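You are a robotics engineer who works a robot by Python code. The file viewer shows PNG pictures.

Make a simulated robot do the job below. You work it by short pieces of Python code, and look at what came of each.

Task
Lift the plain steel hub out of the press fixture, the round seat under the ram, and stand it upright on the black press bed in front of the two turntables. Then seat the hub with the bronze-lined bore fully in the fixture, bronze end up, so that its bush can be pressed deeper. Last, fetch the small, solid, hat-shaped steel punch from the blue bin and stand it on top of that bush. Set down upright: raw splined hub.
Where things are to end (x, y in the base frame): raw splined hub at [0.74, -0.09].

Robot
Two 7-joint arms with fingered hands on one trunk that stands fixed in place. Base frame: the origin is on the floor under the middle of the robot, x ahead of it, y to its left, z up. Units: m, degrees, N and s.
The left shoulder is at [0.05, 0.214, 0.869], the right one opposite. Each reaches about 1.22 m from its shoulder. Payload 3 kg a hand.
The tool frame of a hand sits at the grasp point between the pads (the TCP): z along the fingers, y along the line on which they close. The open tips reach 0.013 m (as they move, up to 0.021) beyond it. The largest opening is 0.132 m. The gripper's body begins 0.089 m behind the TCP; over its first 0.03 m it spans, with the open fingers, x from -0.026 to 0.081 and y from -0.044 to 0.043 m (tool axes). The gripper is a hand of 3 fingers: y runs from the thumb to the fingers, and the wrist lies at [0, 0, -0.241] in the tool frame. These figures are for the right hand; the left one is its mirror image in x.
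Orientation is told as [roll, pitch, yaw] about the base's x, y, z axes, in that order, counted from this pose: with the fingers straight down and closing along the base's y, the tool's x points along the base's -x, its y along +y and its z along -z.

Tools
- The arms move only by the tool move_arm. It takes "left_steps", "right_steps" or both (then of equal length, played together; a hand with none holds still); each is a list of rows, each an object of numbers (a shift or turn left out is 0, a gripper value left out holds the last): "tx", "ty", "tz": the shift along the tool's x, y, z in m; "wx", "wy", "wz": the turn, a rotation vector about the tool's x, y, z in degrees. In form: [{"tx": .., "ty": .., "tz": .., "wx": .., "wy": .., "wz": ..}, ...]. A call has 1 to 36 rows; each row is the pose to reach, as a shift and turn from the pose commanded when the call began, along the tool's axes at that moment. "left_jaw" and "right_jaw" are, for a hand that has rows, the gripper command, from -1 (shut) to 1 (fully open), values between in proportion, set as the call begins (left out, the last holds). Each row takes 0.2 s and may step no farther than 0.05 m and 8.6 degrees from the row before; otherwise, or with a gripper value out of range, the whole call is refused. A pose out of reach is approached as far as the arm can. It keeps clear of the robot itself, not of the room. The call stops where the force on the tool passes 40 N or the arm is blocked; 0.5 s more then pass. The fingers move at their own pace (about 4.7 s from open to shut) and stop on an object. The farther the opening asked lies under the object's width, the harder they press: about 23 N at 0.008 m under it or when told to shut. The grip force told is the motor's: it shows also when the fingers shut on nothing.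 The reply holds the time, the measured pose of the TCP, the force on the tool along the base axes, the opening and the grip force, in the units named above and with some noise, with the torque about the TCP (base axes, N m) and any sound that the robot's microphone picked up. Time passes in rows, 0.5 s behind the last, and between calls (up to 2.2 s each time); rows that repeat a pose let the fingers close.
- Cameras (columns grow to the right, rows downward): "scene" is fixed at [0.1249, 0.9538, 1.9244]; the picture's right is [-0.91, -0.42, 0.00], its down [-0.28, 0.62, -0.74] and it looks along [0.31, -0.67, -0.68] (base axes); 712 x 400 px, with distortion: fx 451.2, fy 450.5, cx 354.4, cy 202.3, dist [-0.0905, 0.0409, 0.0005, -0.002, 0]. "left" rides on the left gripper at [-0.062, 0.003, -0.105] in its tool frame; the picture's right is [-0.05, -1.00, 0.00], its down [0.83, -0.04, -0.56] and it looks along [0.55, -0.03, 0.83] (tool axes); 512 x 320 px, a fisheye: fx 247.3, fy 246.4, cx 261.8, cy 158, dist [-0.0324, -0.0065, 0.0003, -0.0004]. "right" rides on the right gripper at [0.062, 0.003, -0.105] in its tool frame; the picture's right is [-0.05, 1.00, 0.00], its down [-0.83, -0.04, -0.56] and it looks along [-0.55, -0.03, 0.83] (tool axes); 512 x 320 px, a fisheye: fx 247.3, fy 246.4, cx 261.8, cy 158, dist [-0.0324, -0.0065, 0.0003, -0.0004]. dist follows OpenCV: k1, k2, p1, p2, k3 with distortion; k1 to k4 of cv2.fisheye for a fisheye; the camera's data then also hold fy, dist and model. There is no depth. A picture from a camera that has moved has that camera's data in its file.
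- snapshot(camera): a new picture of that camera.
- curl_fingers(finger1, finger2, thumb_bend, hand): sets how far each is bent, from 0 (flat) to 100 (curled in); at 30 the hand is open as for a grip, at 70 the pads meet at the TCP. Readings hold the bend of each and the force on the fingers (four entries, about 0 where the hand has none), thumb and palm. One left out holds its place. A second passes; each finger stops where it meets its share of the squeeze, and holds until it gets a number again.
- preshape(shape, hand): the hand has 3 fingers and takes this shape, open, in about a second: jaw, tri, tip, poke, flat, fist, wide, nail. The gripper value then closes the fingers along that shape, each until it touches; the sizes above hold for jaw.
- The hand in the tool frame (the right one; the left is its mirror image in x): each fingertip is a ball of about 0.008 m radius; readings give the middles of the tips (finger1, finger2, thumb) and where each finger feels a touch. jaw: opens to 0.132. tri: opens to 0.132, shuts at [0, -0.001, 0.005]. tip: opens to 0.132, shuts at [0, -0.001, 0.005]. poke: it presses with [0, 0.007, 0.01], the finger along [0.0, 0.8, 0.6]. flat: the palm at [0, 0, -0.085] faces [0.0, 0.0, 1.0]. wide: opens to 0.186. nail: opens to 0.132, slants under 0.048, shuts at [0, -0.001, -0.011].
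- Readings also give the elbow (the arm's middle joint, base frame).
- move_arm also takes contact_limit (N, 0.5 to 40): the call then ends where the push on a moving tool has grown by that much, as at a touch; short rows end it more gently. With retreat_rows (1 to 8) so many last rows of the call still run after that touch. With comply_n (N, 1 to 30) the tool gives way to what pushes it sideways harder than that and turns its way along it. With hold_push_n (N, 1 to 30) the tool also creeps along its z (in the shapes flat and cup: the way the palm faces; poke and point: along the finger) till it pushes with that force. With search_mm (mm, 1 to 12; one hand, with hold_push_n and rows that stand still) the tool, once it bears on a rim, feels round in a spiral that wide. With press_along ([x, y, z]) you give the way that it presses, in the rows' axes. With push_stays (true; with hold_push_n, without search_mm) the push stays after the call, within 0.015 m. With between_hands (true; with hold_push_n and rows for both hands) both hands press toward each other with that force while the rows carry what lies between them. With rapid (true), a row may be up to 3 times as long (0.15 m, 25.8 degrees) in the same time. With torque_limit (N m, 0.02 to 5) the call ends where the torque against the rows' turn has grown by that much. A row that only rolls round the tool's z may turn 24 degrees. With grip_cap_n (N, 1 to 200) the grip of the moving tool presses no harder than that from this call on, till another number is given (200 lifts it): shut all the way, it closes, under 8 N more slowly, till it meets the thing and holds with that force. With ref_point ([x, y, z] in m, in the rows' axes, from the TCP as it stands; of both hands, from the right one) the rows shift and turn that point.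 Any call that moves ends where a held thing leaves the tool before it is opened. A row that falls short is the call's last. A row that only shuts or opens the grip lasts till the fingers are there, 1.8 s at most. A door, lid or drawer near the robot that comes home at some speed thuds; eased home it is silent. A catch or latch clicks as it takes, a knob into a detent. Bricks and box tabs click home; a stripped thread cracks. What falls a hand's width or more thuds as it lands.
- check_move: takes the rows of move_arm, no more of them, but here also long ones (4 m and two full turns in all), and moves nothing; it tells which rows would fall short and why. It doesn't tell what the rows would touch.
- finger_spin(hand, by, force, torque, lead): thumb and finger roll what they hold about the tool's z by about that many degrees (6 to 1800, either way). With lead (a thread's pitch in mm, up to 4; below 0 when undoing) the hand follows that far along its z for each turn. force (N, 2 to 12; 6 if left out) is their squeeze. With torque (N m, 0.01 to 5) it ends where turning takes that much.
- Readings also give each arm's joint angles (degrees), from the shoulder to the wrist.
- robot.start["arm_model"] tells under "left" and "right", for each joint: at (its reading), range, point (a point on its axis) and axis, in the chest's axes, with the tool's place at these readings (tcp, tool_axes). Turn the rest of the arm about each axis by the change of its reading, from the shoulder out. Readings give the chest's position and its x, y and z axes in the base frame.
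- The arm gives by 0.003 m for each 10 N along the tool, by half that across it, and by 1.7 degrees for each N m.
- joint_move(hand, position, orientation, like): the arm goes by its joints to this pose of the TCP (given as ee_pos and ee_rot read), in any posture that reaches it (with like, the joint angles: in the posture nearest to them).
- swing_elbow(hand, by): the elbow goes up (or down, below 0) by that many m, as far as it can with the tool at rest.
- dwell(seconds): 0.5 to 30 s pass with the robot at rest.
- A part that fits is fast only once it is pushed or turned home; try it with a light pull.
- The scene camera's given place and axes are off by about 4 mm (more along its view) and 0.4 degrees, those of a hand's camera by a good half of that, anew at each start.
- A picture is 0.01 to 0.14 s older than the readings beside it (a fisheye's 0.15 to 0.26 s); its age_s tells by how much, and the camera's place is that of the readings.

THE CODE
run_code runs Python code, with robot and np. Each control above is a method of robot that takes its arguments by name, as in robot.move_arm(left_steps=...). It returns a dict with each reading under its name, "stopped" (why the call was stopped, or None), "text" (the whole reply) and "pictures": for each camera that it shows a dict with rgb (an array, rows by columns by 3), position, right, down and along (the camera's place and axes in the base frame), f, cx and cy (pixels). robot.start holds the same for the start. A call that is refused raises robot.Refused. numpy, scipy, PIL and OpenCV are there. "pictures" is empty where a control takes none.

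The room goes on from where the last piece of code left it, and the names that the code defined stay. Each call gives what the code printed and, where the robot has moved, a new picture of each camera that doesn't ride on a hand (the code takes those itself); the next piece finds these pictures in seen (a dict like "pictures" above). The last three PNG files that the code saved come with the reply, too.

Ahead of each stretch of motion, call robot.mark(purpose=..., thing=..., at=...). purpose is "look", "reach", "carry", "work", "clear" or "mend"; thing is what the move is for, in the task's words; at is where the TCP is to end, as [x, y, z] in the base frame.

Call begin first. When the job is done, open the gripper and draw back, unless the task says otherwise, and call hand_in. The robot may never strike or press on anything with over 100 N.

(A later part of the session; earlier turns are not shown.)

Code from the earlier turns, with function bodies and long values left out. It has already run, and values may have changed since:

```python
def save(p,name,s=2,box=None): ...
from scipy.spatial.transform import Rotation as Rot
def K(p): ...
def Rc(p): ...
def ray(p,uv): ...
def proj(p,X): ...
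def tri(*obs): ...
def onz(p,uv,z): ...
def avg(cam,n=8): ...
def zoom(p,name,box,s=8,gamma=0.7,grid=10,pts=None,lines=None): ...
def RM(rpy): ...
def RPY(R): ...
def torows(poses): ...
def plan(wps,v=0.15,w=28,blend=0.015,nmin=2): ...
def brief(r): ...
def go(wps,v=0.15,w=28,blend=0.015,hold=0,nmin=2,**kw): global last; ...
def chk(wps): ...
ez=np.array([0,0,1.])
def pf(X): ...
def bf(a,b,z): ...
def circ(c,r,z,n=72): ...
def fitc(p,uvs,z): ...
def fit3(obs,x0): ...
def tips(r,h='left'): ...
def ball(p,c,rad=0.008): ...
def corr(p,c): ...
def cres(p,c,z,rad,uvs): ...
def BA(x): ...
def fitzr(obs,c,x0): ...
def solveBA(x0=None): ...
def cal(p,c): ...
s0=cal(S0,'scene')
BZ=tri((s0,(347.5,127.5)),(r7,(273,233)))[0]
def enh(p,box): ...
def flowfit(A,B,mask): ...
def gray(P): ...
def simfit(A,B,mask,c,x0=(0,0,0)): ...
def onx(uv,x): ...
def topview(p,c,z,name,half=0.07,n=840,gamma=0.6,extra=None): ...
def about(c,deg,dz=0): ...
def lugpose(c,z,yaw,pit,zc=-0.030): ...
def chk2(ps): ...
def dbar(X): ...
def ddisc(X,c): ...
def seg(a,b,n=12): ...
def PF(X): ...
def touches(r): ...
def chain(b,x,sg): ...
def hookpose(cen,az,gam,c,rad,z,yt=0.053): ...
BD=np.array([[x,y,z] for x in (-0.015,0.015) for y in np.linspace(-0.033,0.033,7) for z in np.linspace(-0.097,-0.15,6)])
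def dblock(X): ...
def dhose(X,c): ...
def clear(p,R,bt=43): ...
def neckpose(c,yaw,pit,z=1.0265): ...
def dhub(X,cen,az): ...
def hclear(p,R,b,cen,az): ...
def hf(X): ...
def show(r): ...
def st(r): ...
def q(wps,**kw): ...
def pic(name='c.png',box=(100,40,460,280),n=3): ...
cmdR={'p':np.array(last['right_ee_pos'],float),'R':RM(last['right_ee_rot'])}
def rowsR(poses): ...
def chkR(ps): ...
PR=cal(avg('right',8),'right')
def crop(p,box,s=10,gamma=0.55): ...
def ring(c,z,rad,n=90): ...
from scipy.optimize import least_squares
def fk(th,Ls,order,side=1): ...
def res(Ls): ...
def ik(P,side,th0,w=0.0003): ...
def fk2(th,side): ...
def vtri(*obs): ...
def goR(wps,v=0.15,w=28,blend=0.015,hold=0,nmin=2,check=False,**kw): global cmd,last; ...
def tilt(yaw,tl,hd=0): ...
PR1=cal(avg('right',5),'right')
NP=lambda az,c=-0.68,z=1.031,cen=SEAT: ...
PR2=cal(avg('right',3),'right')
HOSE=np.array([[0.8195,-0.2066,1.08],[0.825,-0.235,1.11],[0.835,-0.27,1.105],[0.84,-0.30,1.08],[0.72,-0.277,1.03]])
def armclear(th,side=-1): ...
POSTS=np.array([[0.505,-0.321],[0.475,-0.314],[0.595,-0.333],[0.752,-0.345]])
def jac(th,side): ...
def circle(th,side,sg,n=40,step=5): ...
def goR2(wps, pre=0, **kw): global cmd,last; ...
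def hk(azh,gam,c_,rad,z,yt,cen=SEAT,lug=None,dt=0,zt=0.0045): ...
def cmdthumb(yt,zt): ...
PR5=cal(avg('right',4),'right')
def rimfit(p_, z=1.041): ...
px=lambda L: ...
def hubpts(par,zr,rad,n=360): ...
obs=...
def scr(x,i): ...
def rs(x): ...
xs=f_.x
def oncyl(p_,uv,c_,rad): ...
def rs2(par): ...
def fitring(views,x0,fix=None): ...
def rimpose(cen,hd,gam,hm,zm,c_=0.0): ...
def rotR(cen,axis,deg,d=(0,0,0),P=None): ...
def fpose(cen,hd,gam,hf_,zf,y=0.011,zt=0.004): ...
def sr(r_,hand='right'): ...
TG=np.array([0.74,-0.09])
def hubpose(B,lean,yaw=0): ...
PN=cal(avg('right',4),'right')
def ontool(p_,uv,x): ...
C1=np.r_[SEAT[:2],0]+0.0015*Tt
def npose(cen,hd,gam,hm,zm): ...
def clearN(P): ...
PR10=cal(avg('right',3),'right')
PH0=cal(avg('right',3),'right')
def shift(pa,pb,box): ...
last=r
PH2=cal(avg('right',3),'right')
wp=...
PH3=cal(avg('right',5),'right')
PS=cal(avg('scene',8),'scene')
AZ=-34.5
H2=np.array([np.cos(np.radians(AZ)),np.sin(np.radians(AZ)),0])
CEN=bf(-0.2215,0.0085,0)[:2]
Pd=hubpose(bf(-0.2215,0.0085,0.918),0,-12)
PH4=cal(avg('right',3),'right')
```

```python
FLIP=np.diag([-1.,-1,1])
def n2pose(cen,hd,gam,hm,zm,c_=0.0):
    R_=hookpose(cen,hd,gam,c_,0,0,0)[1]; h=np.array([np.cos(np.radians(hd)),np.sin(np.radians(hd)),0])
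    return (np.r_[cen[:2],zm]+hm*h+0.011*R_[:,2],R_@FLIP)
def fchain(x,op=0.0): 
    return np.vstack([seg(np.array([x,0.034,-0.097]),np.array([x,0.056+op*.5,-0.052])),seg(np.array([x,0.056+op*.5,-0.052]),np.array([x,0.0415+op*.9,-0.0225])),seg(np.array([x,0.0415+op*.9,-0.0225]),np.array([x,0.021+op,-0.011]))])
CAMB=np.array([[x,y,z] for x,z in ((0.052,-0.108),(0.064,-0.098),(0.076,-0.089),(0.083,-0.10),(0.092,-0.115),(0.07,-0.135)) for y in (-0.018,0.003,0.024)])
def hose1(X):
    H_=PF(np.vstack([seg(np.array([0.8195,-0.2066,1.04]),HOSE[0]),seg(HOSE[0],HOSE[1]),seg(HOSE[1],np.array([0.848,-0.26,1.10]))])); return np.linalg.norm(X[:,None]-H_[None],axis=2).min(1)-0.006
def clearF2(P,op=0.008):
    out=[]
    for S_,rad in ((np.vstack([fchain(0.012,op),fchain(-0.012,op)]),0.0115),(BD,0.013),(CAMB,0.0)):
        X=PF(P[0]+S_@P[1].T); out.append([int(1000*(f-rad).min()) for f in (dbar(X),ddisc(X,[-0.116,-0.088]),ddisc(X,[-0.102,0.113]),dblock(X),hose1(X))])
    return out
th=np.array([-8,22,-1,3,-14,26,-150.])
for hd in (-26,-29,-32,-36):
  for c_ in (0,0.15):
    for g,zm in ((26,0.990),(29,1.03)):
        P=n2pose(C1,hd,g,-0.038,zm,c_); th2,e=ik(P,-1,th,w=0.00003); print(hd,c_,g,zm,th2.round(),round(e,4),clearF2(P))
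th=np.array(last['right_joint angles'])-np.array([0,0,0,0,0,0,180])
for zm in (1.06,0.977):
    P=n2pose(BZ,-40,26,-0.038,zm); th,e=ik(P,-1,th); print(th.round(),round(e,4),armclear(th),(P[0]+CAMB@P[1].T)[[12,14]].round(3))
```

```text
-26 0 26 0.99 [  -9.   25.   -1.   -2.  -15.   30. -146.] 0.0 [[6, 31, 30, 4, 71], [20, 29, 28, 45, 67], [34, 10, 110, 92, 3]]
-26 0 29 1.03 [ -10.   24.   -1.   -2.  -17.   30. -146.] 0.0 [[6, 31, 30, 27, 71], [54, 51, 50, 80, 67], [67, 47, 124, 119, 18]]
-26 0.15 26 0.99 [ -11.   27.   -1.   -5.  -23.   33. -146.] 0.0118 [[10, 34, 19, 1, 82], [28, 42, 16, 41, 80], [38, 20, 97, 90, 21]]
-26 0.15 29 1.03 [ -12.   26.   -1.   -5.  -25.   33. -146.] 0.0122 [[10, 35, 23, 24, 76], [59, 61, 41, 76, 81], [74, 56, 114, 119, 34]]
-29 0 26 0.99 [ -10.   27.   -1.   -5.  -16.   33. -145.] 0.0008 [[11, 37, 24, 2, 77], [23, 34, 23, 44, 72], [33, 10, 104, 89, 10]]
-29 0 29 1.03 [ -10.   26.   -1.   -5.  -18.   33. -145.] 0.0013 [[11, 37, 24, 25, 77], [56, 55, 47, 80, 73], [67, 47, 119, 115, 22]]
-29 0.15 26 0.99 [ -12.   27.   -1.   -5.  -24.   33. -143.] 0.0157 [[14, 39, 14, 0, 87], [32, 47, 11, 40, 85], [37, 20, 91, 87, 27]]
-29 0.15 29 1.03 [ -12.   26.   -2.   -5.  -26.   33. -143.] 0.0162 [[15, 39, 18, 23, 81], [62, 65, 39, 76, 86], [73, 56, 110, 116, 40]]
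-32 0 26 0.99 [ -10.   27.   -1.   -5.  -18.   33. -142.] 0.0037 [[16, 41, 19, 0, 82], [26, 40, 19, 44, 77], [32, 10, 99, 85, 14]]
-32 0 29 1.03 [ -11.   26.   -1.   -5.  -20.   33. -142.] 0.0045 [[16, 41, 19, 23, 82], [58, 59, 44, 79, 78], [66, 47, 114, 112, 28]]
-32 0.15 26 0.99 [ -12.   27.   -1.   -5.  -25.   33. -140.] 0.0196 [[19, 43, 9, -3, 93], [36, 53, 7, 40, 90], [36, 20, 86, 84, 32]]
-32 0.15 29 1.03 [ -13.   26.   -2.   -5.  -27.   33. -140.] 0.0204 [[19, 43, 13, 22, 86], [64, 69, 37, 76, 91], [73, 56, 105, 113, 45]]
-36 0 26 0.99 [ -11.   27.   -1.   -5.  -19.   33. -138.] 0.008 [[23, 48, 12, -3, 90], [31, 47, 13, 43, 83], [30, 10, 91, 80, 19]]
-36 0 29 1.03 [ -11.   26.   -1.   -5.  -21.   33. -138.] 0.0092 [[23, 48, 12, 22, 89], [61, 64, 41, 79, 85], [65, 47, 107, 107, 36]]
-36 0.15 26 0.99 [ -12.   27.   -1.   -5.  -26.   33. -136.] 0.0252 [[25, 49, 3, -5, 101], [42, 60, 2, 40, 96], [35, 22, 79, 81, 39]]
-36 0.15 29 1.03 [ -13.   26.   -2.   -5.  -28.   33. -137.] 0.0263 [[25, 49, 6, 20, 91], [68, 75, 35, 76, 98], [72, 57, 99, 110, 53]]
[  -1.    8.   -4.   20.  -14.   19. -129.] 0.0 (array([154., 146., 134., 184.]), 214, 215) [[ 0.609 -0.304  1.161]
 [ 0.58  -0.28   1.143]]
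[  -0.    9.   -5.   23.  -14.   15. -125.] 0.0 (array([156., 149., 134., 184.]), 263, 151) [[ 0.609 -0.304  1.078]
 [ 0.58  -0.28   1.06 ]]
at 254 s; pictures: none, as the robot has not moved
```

```python
zoom(PR1,'a.png',(310,165,395,240),12,gamma=0.8,grid=10)
best=[]
for k,v in list(globals().items()):
    if isinstance(v,dict) and 'rgb' in v and 'position' in v and 'model' in v and v['model']=='fisheye':
        X=np.r_[BZ[:2],1.028]; d=X-np.array(v['position'])
        if d@np.array(v['along'])>0:
            uv=proj(v,X[None])[0]
            if 0<uv[0]<512 and 0<uv[1]<320: best.append((round(float(np.linalg.norm(d)),3),k,uv.round(),np.round(v['position'],3)))
for b_ in sorted(best,key=lambda x:x[0])[:12]: print(b_)
zoom(PH3,'b.png',(290,215,380,290),10,gamma=0.8,grid=10)
zoom(PR,'c.png',(245,180,305,250),14,gamma=0.7,grid=10)
```

```text
(0.281, 'Le', array([500., 309.]), array([ 0.929, -0.136,  1.151]))
(0.288, 'PH4', array([390., 286.]), array([0.726, 0.009, 1.06 ]))
(0.299, 'l1', array([418., 234.]), array([ 0.756, -0.093,  1.261]))
(0.301, 'PH3', array([368., 260.]), array([0.724, 0.014, 1.105]))
(0.325, 'PR1', array([366., 206.]), array([ 0.743, -0.143,  1.323]))
(0.328, 'P1c', array([364., 204.]), array([ 0.74 , -0.144,  1.327]))
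(0.526, 'R0', array([274., 235.]), array([ 0.311, -0.214,  1.354]))
(0.526, 'r0', array([273., 233.]), array([ 0.313, -0.214,  1.356]))
(0.526, 'R6', array([274., 235.]), array([ 0.311, -0.214,  1.354]))
(0.526, 'R7', array([274., 235.]), array([ 0.311, -0.214,  1.354]))
(0.526, 'r7', array([273., 233.]), array([ 0.313, -0.214,  1.356]))
(0.526, 'PR', array([273., 233.]), array([ 0.313, -0.214,  1.356]))
at 254 s; pictures: a.png, b.png, c.png
```

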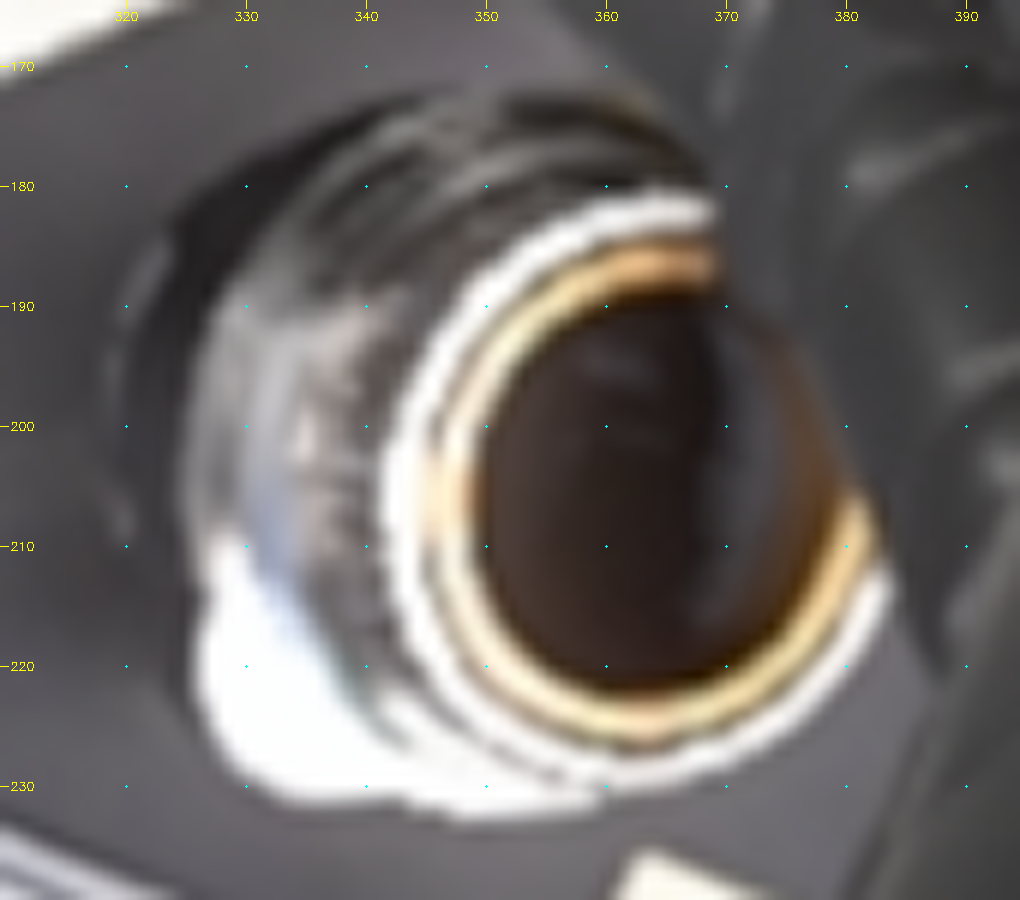

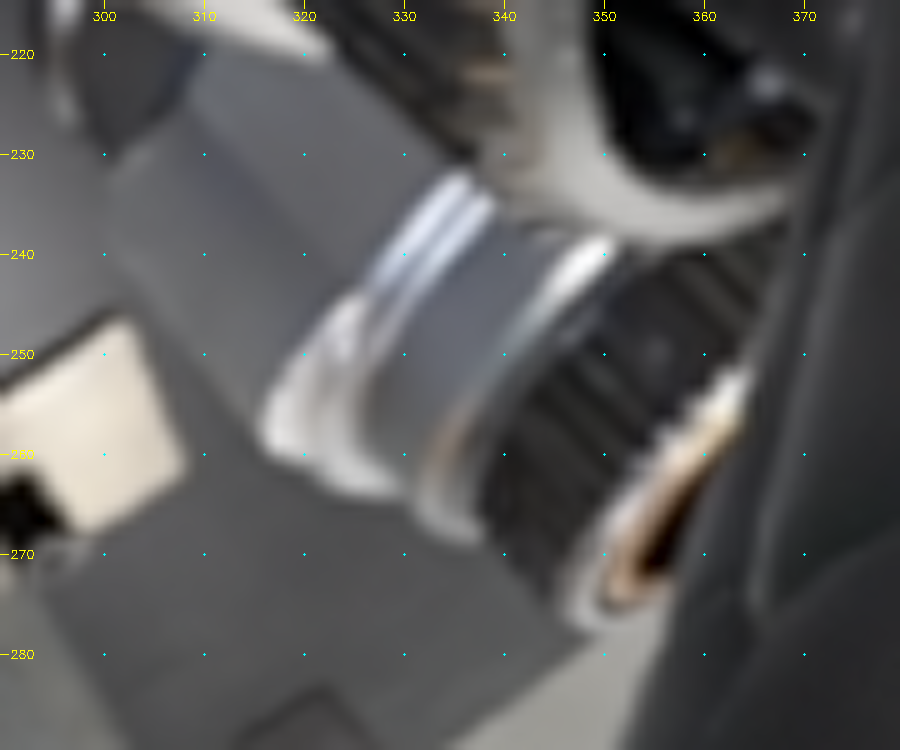

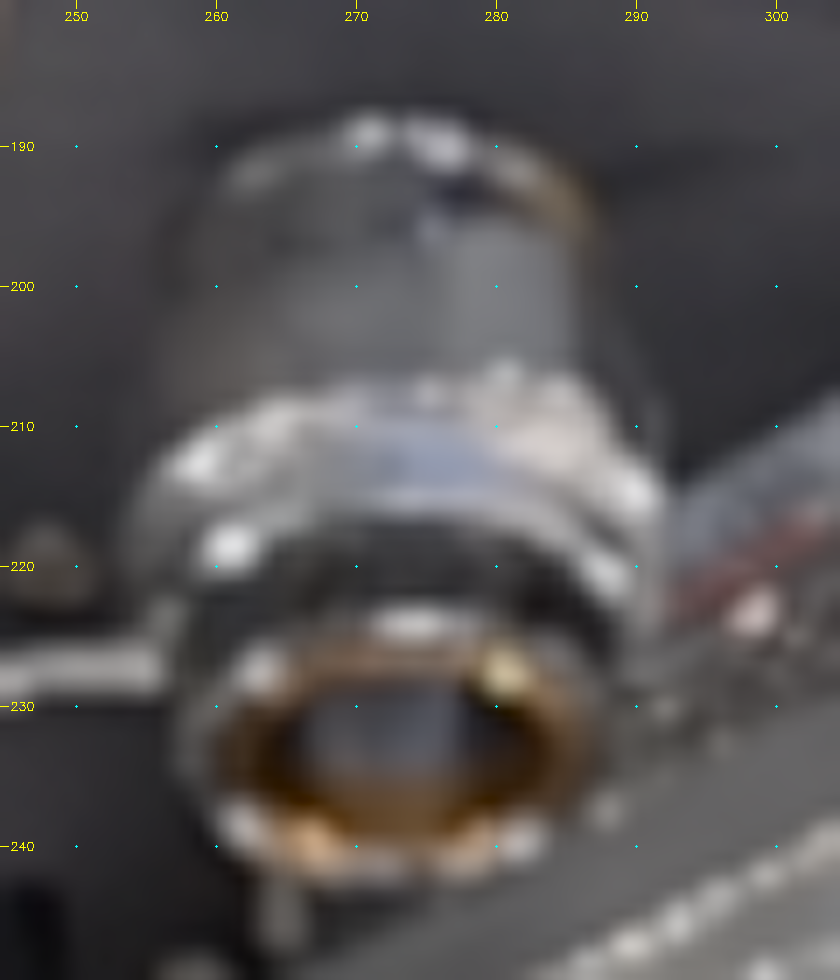

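```python
zoom(PR1,'a.png',(170,30,310,150),9,gamma=0.9,grid=10)
zoom(PH3,'b.png',(320,0,460,100),9,gamma=0.7,grid=10)
zoom(PR2,'c.png',(60,170,260,320),6,gamma=0.6,grid=10)
```

```text
at 254 s; pictures: a.png, b.png, c.png
```

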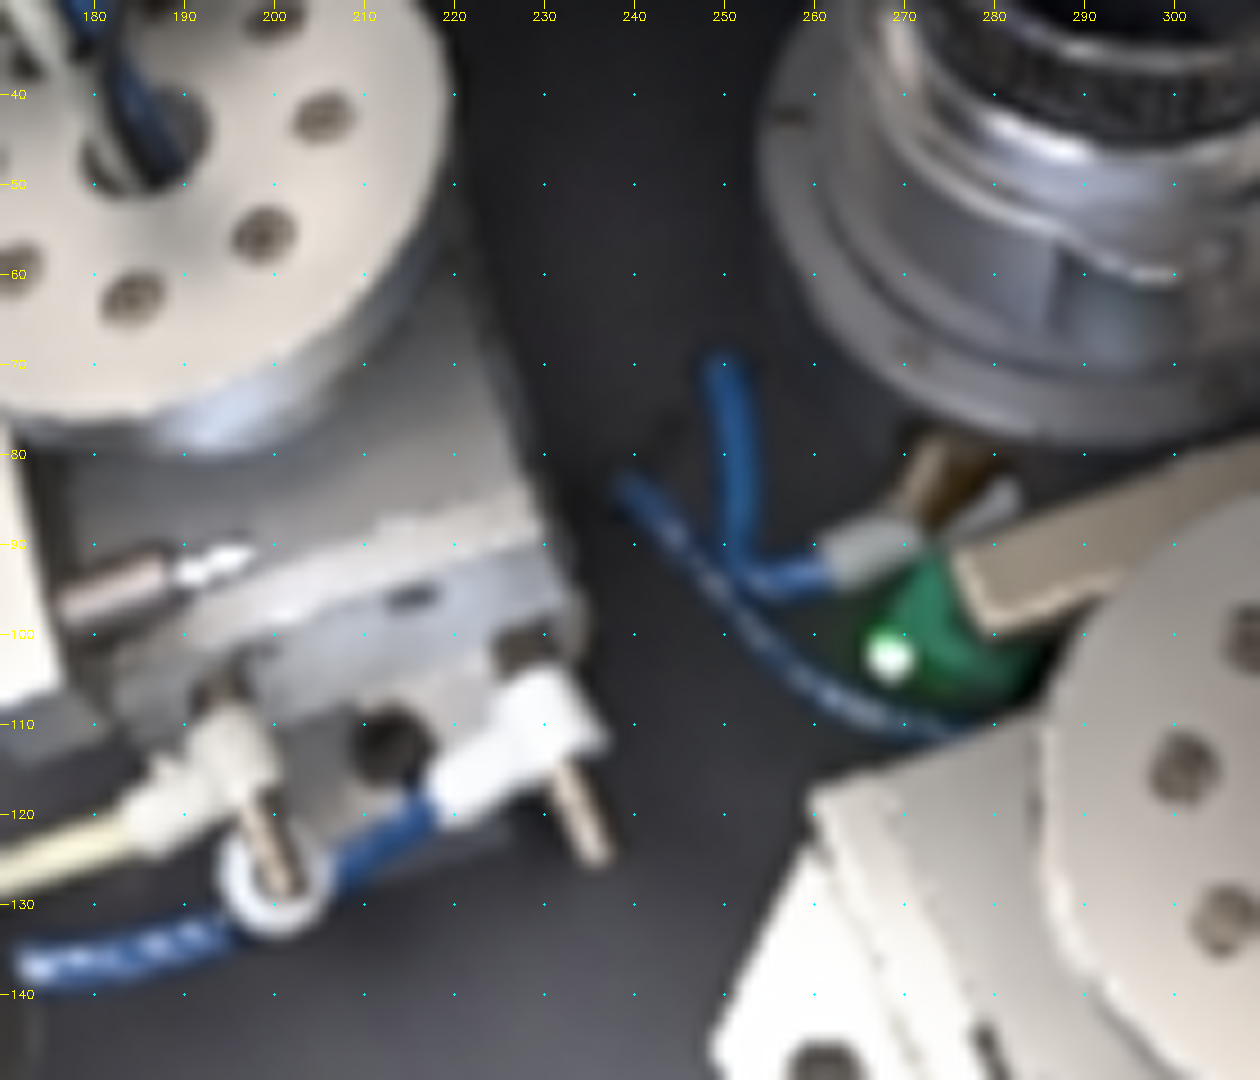

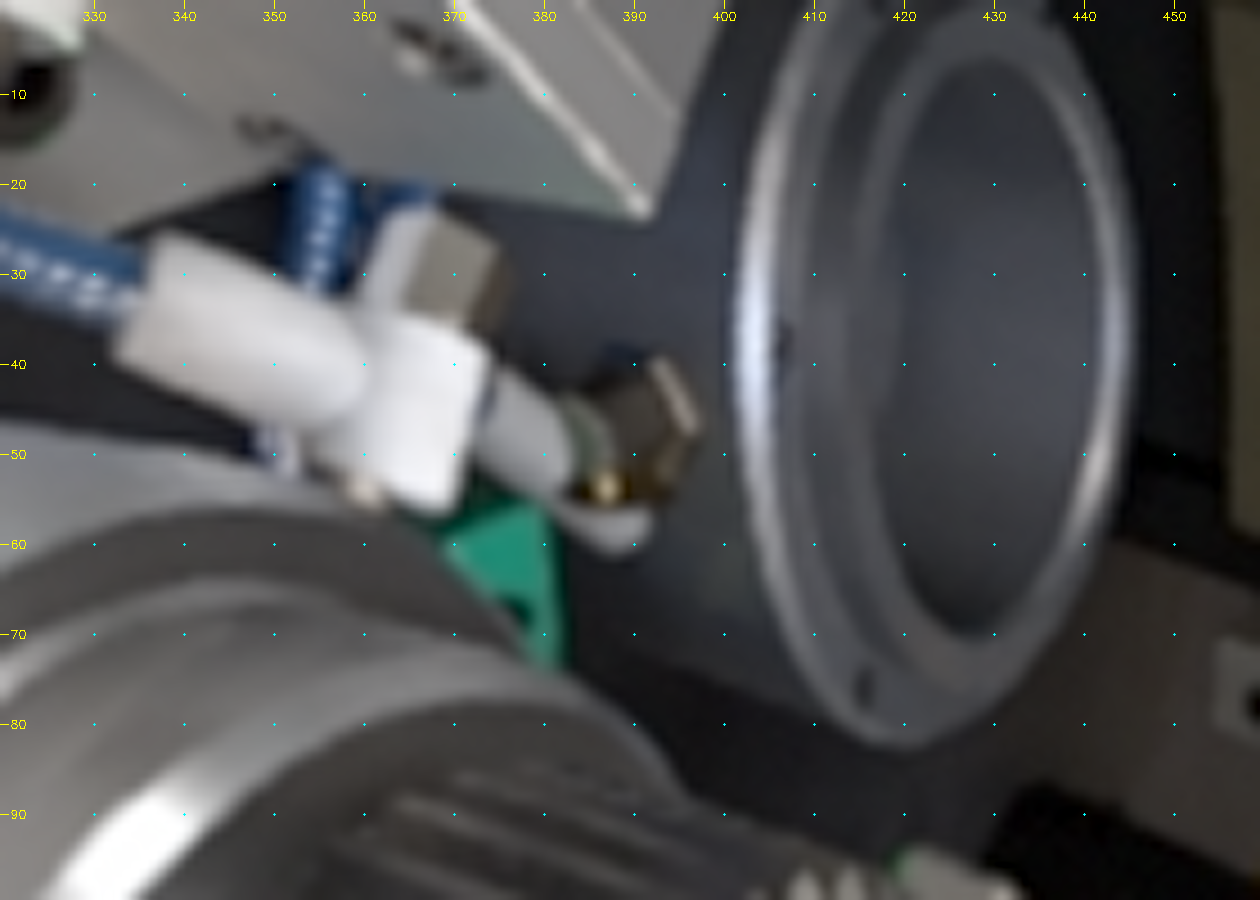

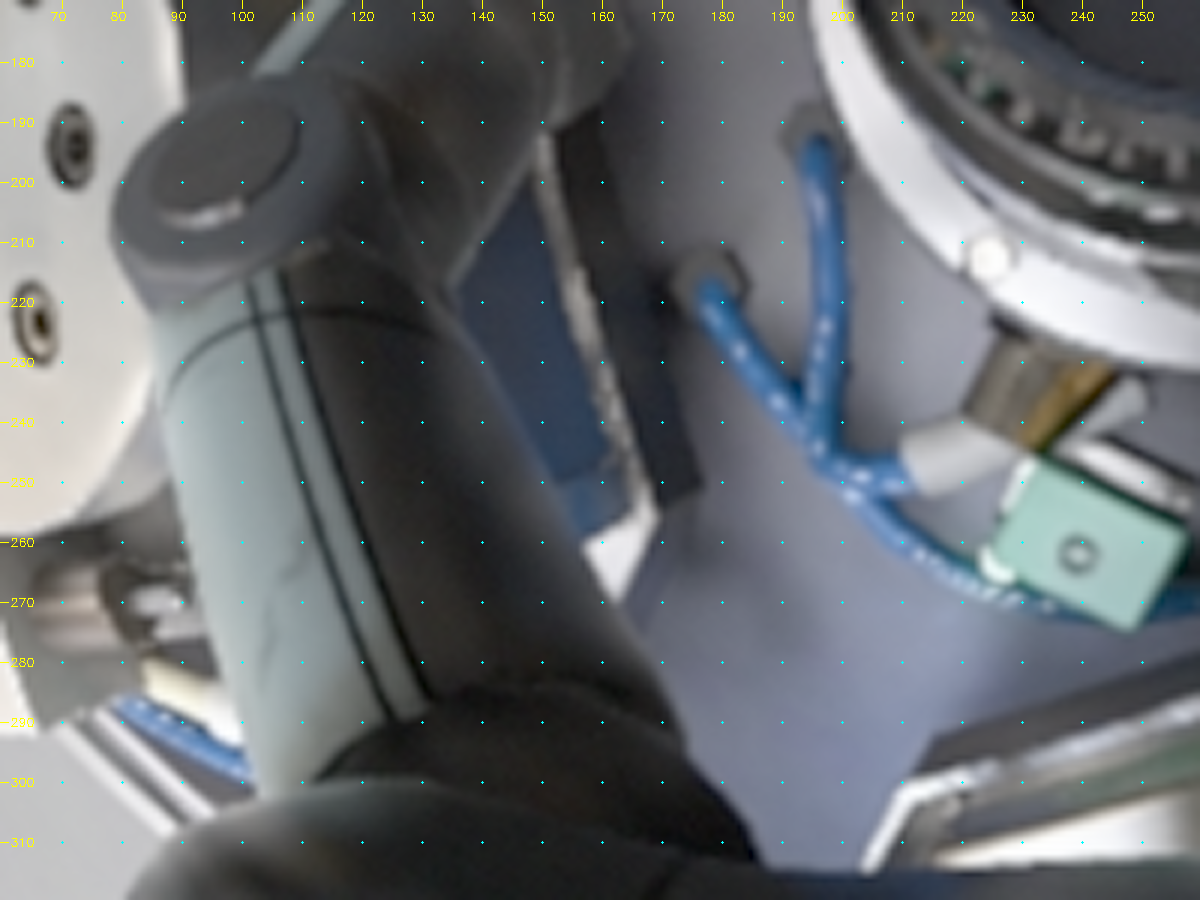

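```python
cx=lambda p_: corr(p_,xs[5:11])
for f in (lambda p_:p_,cx):
    X,e=tri((f(PR1),(229.7,89.5)),(f(PH3),(391.5,23.7))); print('block2',pf(X),e)
    X,e=tri((f(PR1),(275.3,91)),(f(PR5),(60+180/3.5,20+975/3.5))); 
    print('bar end',pf(onz(f(PR1),(275.3,91),1.024)),pf(onz(f(PR1),(280,100),1.024)))
    print('bush',fitring([(f(PR1),[(362,188.7),(354,192),(349,203),(349.5,212),(355,220),(363,222.3),(372,219),(378,211)]),(f(PR),[(273,227.8),(263,233),(284,232.5),(273,239.3),(266.5,229.3),(280,229)])],[0.72,-0.277,1.028,0.022]))
print(tri((PR1,(280,100)),(s0,(301,140.5))),pf(tri((PR1,(275.3,91)),(s0,(296.5,140.3)))[0]))
print('jamb',vtri((PR,(224,240)),(s0,(390,30))),vtri((PR,(232,165)),(PH3,(290,275))),pf([0.595,-0.333,1]),pf([0.505,-0.323,1]))
for hd in (-40,-46,-52):
    P=n2pose(BZ,hd,26,-0.038,0.977); Cb=P[0]+CAMB@P[1].T; print(hd,np.linalg.norm(Cb[:,:2]-[0.595,-0.333],axis=1).min().round(3),PF(Cb)[:,1].min().round(3),np.linalg.norm(P[0]+np.vstack([fchain(0.012,.008),fchain(-0.012,.008),BD])@P[1].T-[0.7185,-0.1938,1.013],axis=1).min().round(3))
```

```text
block2 [-0.1209  0.0453  0.9928] [0.0, 0.0]
bar end [-0.1061 -0.0175  1.024 ] [-0.1145 -0.0281  1.024 ]
bush (array([ 0.7209, -0.2753,  1.0282,  0.0219]), np.float64(2.08))
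block2 [-0.1215  0.0443  0.9966] [0.0014, 0.0014]
bar end [-0.1064 -0.0195  1.024 ] [-0.115  -0.0301  1.024 ]
bush (array([ 0.7183, -0.2749,  1.0347,  0.0216]), np.float64(2.17))
(array([ 0.8406, -0.1506,  1.0192]), [0.0008, 0.0008]) [-0.1048 -0.017   1.0213]
jamb [ 0.595 -0.333] [ 0.61  -0.345] [-0.2895 -0.2785  1.    ] [-0.3781 -0.2972  1.    ]
-40 0.032 -0.247 0.067
-46 0.042 -0.237 0.061
-52 0.053 -0.226 0.054
at 254 s; pictures: none, as the robot has not moved
```

```python
BC=np.array([0.7200,-0.2760,0]); HB=-43.
p0,R0_=cmdR['p'].copy(),cmdR['R'].copy()
def rollp(cen,hd,zm,deg):
    R_=hookpose(cen,hd,27,0,0,0,0)[1]; P=n2pose(cen,hd,27,-0.036,zm); return (P[0],R_@Rot.from_euler('z',-deg,degrees=True).as_matrix())
c0=np.r_[CEN,0]
wp=[(p0+0.066*ez-0.001*H2,R0_),(p0+0.092*ez-0.001*H2,R0_@Rot.from_euler('z',-6,degrees=True).as_matrix()),rollp(c0*.65+BC*.35,-37,1.08,65),rollp(c0*.25+BC*.75,-40,1.08,125),rollp(BC,HB,1.068,174),n2pose(BC,HB,27,-0.036,1.055)]
poses=goR(wp,v=0.09,w=37,blend=0.006,check=True)
th=np.array(last['right_joint angles'])
for P in poses[::3]+[poses[-1]]:
    th,e=ik(P,-1,th); Cb=P[0]+CAMB@P[1].T; print(np.round(P[0],3),th.round(),round(e,4),armclear(th),np.linalg.norm(Cb[:,None,:2]-POSTS[None],axis=2).min().round(3))
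```

```text
30 every row is in reach
[ 0.731 -0.067  0.97 ] [-12.  12.  -8.  18. -11.  19.  64.] 0.0 (array([289., 271., 320., 336.]), 287, 248) 0.337
[ 0.73  -0.066  1.018] [-13.  12.  -8.  17. -11.  21.  61.] 0.0 (array([287., 269., 320., 336.]), 259, 263) 0.337
[ 0.728 -0.073  1.058] [-13.  11.  -6.  15. -12.  23.  47.] 0.0 (array([281., 264., 313., 331.]), 235, 277) 0.34
[ 0.722 -0.098  1.063] [-14.  10.  -5.  16. -15.  23.  24.] 0.0 (array([266., 250., 289., 310.]), 230, 268) 0.322
[ 0.716 -0.123  1.068] [-14.  10.  -3.  17. -18.  22.   2.] 0.0 (array([250., 234., 265., 289.]), 226, 262) 0.283
[ 0.712 -0.151  1.07 ] [-15.   9.  -1.  18. -22.  22. -21.] 0.0 (array([229., 215., 238., 266.]), 221, 253) 0.237
[ 0.708 -0.18   1.07 ] [-15.   9.   1.  18. -25.  22. -43.] 0.0 (array([207., 193., 210., 242.]), 216, 243) 0.188
[ 0.704 -0.209  1.07 ] [-15.   8.   3.  19. -29.  21. -66.] 0.0 (array([185., 171., 183., 220.]), 211, 235) 0.134
[ 0.7   -0.231  1.064] [-15.   8.   5.  19. -33.  21. -88.] 0.0 (array([166., 153., 162., 202.]), 210, 227) 0.087
[ 0.698 -0.253  1.058] [ -15.    8.    7.   20.  -37.   21. -109.] 0.0 (array([148., 135., 142., 187.]), 210, 220) 0.044
[ 0.697 -0.255  1.045] [ -15.    8.    7.   20.  -39.   21. -115.] 0.0 (array([146., 133., 141., 186.]), 217, 210) 0.038
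at 254 s; pictures: scene
```

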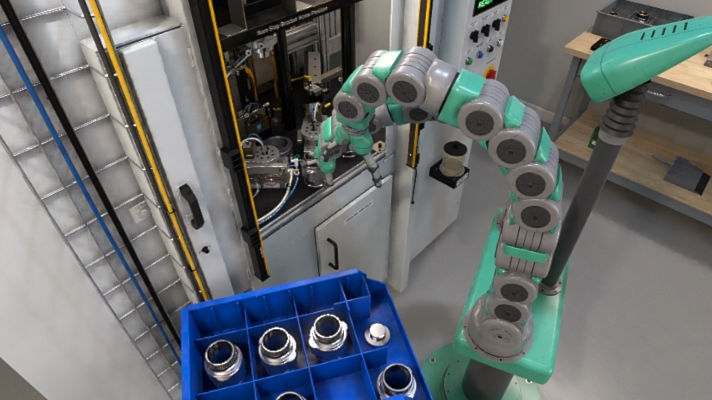

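```python
robot.mark(purpose='reach',thing='hub with the bronze-lined bore',at=[float(x) for x in n2pose(BC,HB,27,-0.038,0.977)[0]])
AZ=HB; CEN=BC[:2].copy()
r=goR2(wp,v=0.09,w=37,blend=0.006)
PB1=cal(avg('right',6),'right'); zoom(PB1,'r.png',(0,0,512,320),3,gamma=0.6,grid=20)
zoom(PB1,'b.png',(170,30,350,180),7,gamma=0.6,grid=10,pts=np.vstack([proj(PB1,ring(BC,1.028,0.022,40))]))
```

```text
t 260.3 stop None [0.698, -0.2551, 1.0436] [-27.0, -0.4, 46.9] gam -27.0 err [ 0.7 -0.3 -1.6] [ 0.4  0.  -0.1]
  F [-0.4 -0.3  0.7] None T [ 0.01 -0.01 -0.01] ff [0.0, 0.0, 0.0, 0.1, 0.1, 0.0] grip 0.1 open 0.0375 bend [63.0, 63.0, 47.0] []
    [-0.059   0.0118  1.0408] [ 0.0267 -0.0106] None
    [-0.0587 -0.0119  1.0409] [ 0.0265 -0.0104] None
    [-0.0107  0.      1.0671] [-0.0282 -0.012 ] None
  joints [-18.9, 7.6, 10.9, 20.3, -46.3, 21.0, -112.0] (array([139., 124., 139., 187.]), 222, 207)
at 260 s; pictures: scene, r.png, b.png
```

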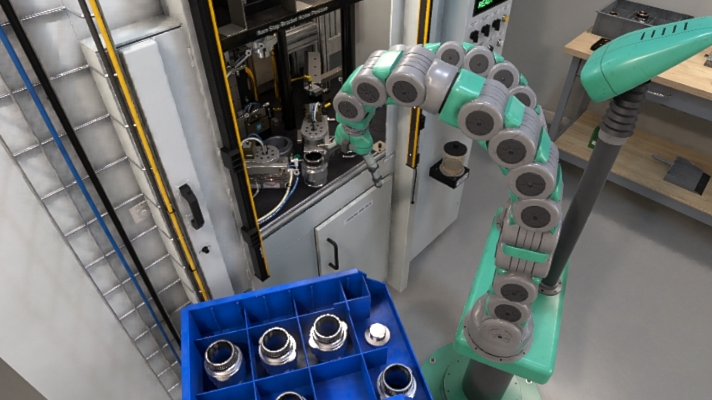

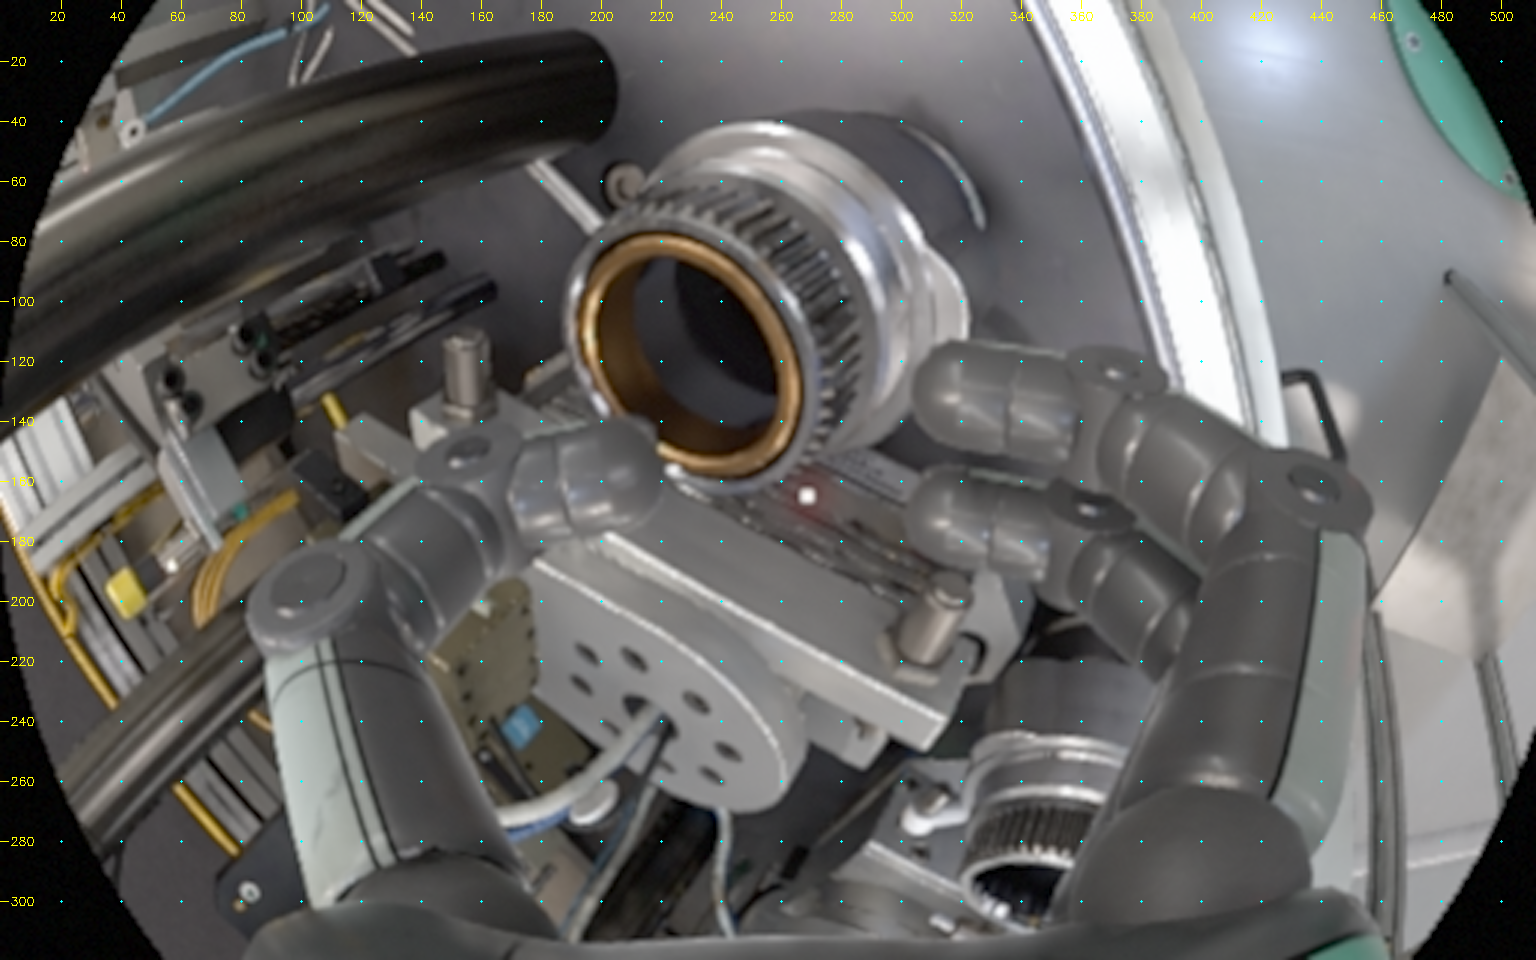

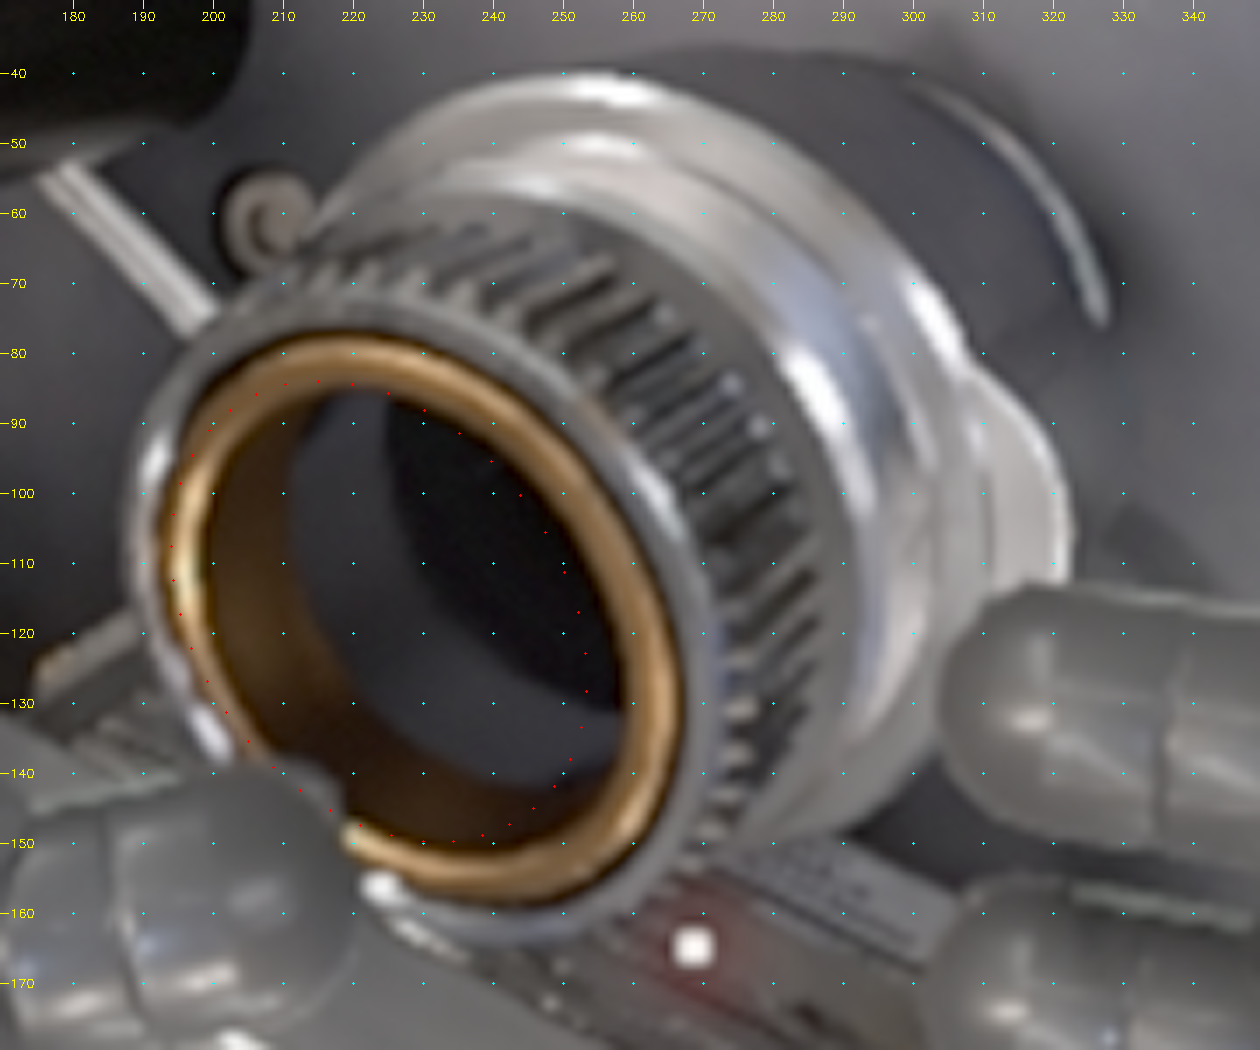

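```python
obs2=obs+[(PN,2,(158.3,96)),(PN,3,(196.3,139)),(PN,1,(187,33.5)),(PH0,2,(199.8,123)),(PH0,3,(244.7,181.5)),(PH0,0,(328.5,39.5)),(PH0,1,(249.3,34)),(PH2,2,(185.3,105)),(PH2,0,(289,34.7)),(PR10,2,(205.3,123.3)),(PR10,3,(250.5,184)),(PR10,0,(335.8,38.7)),(PH3,2,(406.5,38)),(PH3,3,(415.7,76)),(PR1,2,(271.3,69)),(PR1,1,(257.3,42.3))]
pB=np.array(last['right_ee_pos']); RB=RM(last['right_ee_rot']); tipB=pB+np.array(last['right_fingertips'])@RB.T
def cam2(p_,x):
    q_=corr(p_,x[:6]); q_['f']*=1+x[6]; q_['fy']*=1+x[6]; q_['cx']+=250*x[7]; q_['cy']+=250*x[8]; return q_
def rs(x): return np.r_[np.concatenate([proj(cam2(p_,x[5:]),scr(x,i)[None])[0]-uv for p_,i,uv in obs2]),0.7*(proj(cam2(PB1,x[5:]),tipB)-np.array([(321.5,131),(317,171),(203,157)])).ravel(),x[5:8]/0.003,x[8:11]/0.008,x[11:]/0.008]
f_=least_squares(rs,np.r_[xs,0,0,0]); x2=f_.x; print(f_.fun.round(1),x2.round(4))
c2=lambda p_: cam2(p_,x2[5:])
outer=[(220,77),(205,80.5),(195,94),(192.3,110),(196,126),(228,157.5),(243,159),(258,153),(266,138),(266.5,122),(260,102),(248,87),(234,79)]
print(fitring([(c2(PB1),outer)],[0.72,-0.277,1.028,0.026],{2:1.028}))
inner1=[(362,188.7),(354,192),(349,203),(349.5,212),(355,220),(363,222.3),(372,219),(378,211)]
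print(fitring([(c2(PR1),inner1)],[0.72,-0.277,1.028,0.022],{2:1.028}))
xb,_=fitring([(c2(PB1),outer)],[0.72,-0.277,1.028,0.026],{2:1.028})
print('bush bottom',fitring([(c2(PB1),[(213,90),(210.7,100),(212,112),(218,126),(229,138),(243,142.5),(252,141)])],[0.72,-0.277,1.013,0.022],{0:xb[0],1:xb[1],3:0.022}))
print('step',fitring([(c2(PB1),[(225,90),(226,104),(232,116),(243,126),(256,131)])],[0.72,-0.277,1.0,0.026],{0:xb[0],1:xb[1],3:0.026}))
topview(c2(PB1),xb,0.989,'t.png',extra=[0.0425,0.05]); print((xb[:2]-BC[:2])@np.array([[np.cos(np.radians(HB)),np.sin(np.radians(HB))],[np.sin(np.radians(HB)),-np.cos(np.radians(HB))]]).T)
```

```text
[ 1.3  0.2  1.7  0.6  1.3  0.2  1.  -0.1 -0.8  1.  -0.6  1.3 -0.5  0.7  1.5  0.4  1.3  2.8  1.2  2.9  0.3 -0.1 -1.9  1.1 -0.2 -0.4 -1.1  0.6 -0.2
 -1.4  1.8 -2.   0.9 -1.5  1.7 -0.6  1.7 -0.9 -1.9 -1.2 -0.7 -1.1  0.9 -1.   0.3 -1.6 -0.1 -0.9 -0.5  1.2 -0.4  0.3 -0.1 -0.1  0.3  0.3 -4.1 -0.9
 -4.   0.2 -3.   0.4 -1.1 -1.  -0.7 -0.3  0.1 -0.8  0.3 -0.9 -1.1] [ 0.9575 -0.157   0.9606  0.0547  0.5498 -0.0034 -0.0029 -0.002  -0.0027  0.0012 -0.0062  0.0028 -0.0068 -0.0092]
(array([ 0.7194, -0.2755,  1.028 ,  0.0278]), np.float64(0.73))
(array([ 0.7205, -0.2758,  1.028 ,  0.0227]), np.float64(0.94))
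bush bottom (array([ 0.7194, -0.2754,  1.0157,  0.022 ]), np.float64(1.02))
step (array([ 0.7194, -0.2755,  0.9925,  0.026 ]), np.float64(0.59))
[-0.00077981  0.00004352]
at 260 s; pictures: t.png
```

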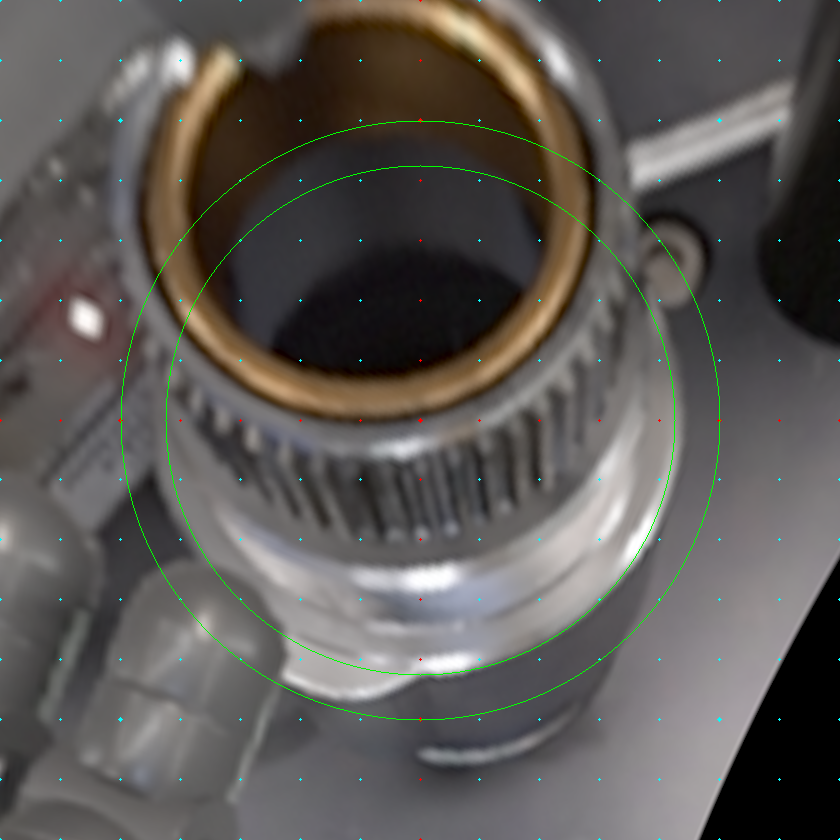

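```python
BC=np.array([0.7190,-0.2751,0]); HB=-42.5; AZ=HB; CEN=BC[:2].copy()
wp=[n2pose(BC,HB,27,-0.0355,1.03),n2pose(BC,HB,27,-0.0355,0.986),n2pose(BC,HB,27,-0.0385,0.9765)]
r=goR2(wp,v=0.03,blend=0.003,contact_limit=6,right_jaw=2*0.043/0.132-1)
PB2=c2(cal(avg('right',3),'right')); zoom(PB2,'r.png',(40,20,480,300),3,gamma=0.6,grid=20)
```

```text
t 264.2 stop None [0.6923, -0.2514, 0.9656] [-27.0, -0.2, 47.3] gam -27.0 err [-2.2  0.6 -1.1] [ 0.2  0.  -0.2]
  F [0.1 0.3 0.2] None T [ 0.04  0.01 -0.04] ff [0.0, 0.0, 0.0, 0.0, 0.0, 0.1] grip 0.0 open 0.0407 bend [61.0, 61.0, 42.0] []
    [-0.0667  0.0124  0.9621] [ 0.0292 -0.011 ] None
    [-0.0672 -0.011   0.961 ] [ 0.0302 -0.0102] None
    [-0.0131  0.001   0.9897] [-0.0311 -0.0112] None
  joints [-15.8, 8.6, 9.8, 23.1, -49.8, 17.1, -103.8] (array([140., 126., 142., 193.]), 270, 154)
at 264 s; pictures: scene, r.png
```

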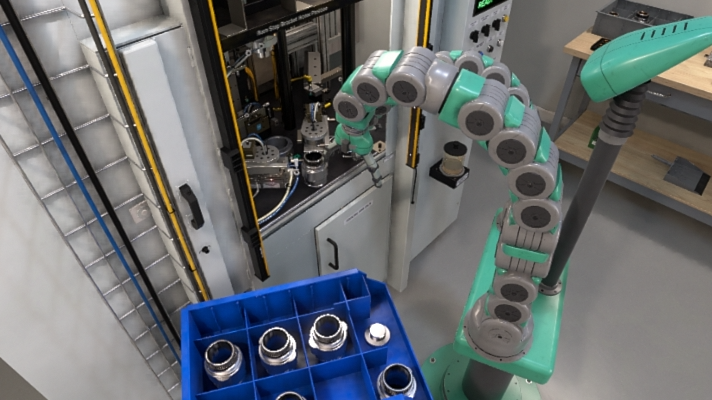

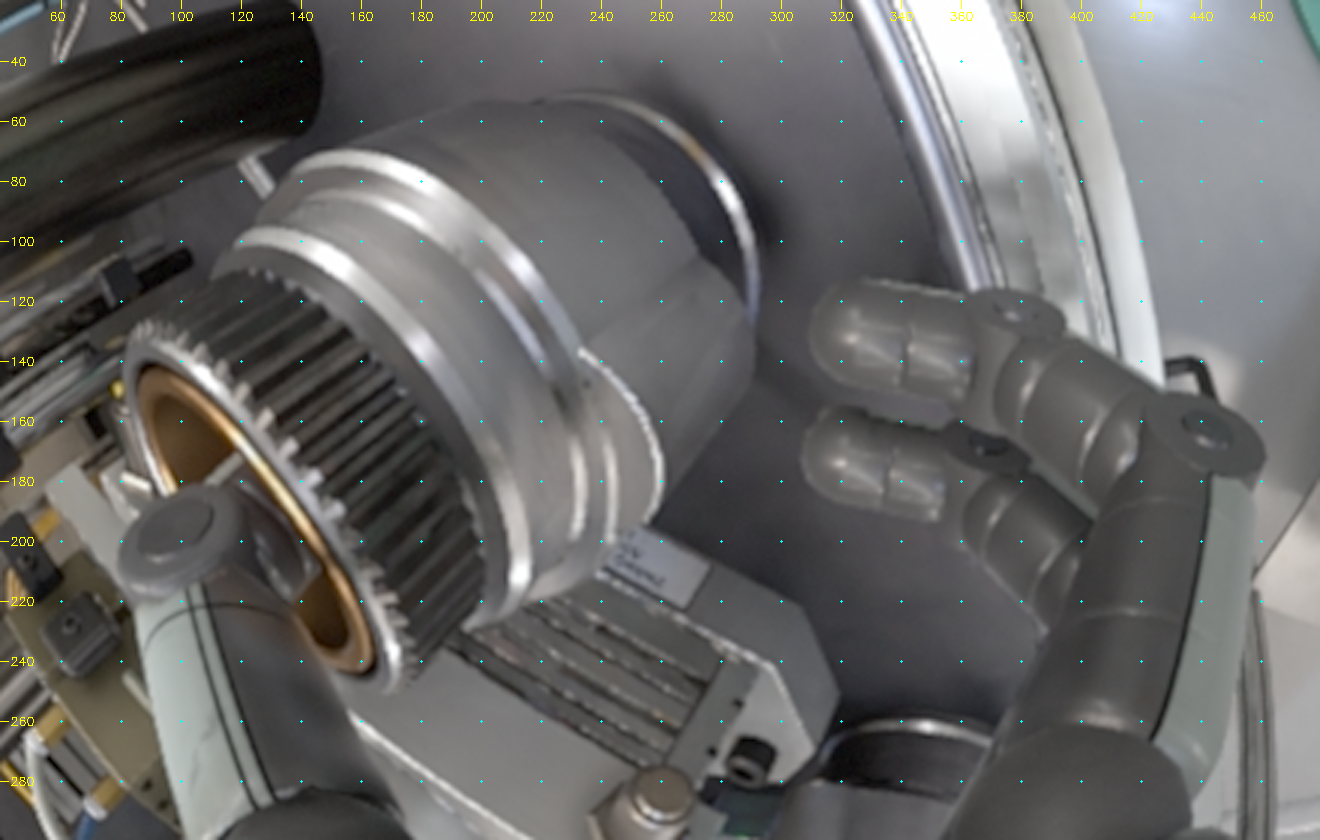

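```python
Hb=np.array([np.cos(np.radians(HB)),np.sin(np.radians(HB)),0]); Tb=np.cross(Hb,ez)
r=goR2([(cmdR['p']+0.0012*Hb,None)],hold=4,right_jaw=-1)
PB3=c2(cal(avg('right',3),'right')); zoom(PB3,'r.png',(40,20,480,300),3,gamma=0.6,grid=20)
```

```text
t 267.2 stop None [0.6933, -0.2506, 0.9632] [-26.2, -0.5, 47.3] gam -26.2 err [-3.2 -0.7 -3.5] [ 0.5 -0.8 -0.2]
  F [-4.8 -1.   0.9] [-4.  -1.1  0.6] T [ 0.06 -0.34 -0.04] ff [12.0, 12.7, 0.1, 0.0, 19.5, 0.0] grip 22.8 open 0.018 bend [71.0, 72.0, 50.0] []
    [-0.0539  0.0114  0.9666] [ 0.0149 -0.0112] [ 7.7 -4.7 -4.7]
    [-0.0528 -0.0128  0.9661] [ 0.0143 -0.0102] [ 8.7  5.1 -4.3]
    [-0.0201 -0.0005  0.9843] [-0.0231 -0.0121] [-5.7 -1.2  0.1]
  joints [-16.0, 8.7, 10.3, 22.8, -49.6, 17.3, -104.7] (array([136., 121., 140., 189.]), 265, 152)
at 267 s; pictures: scene, r.png
```

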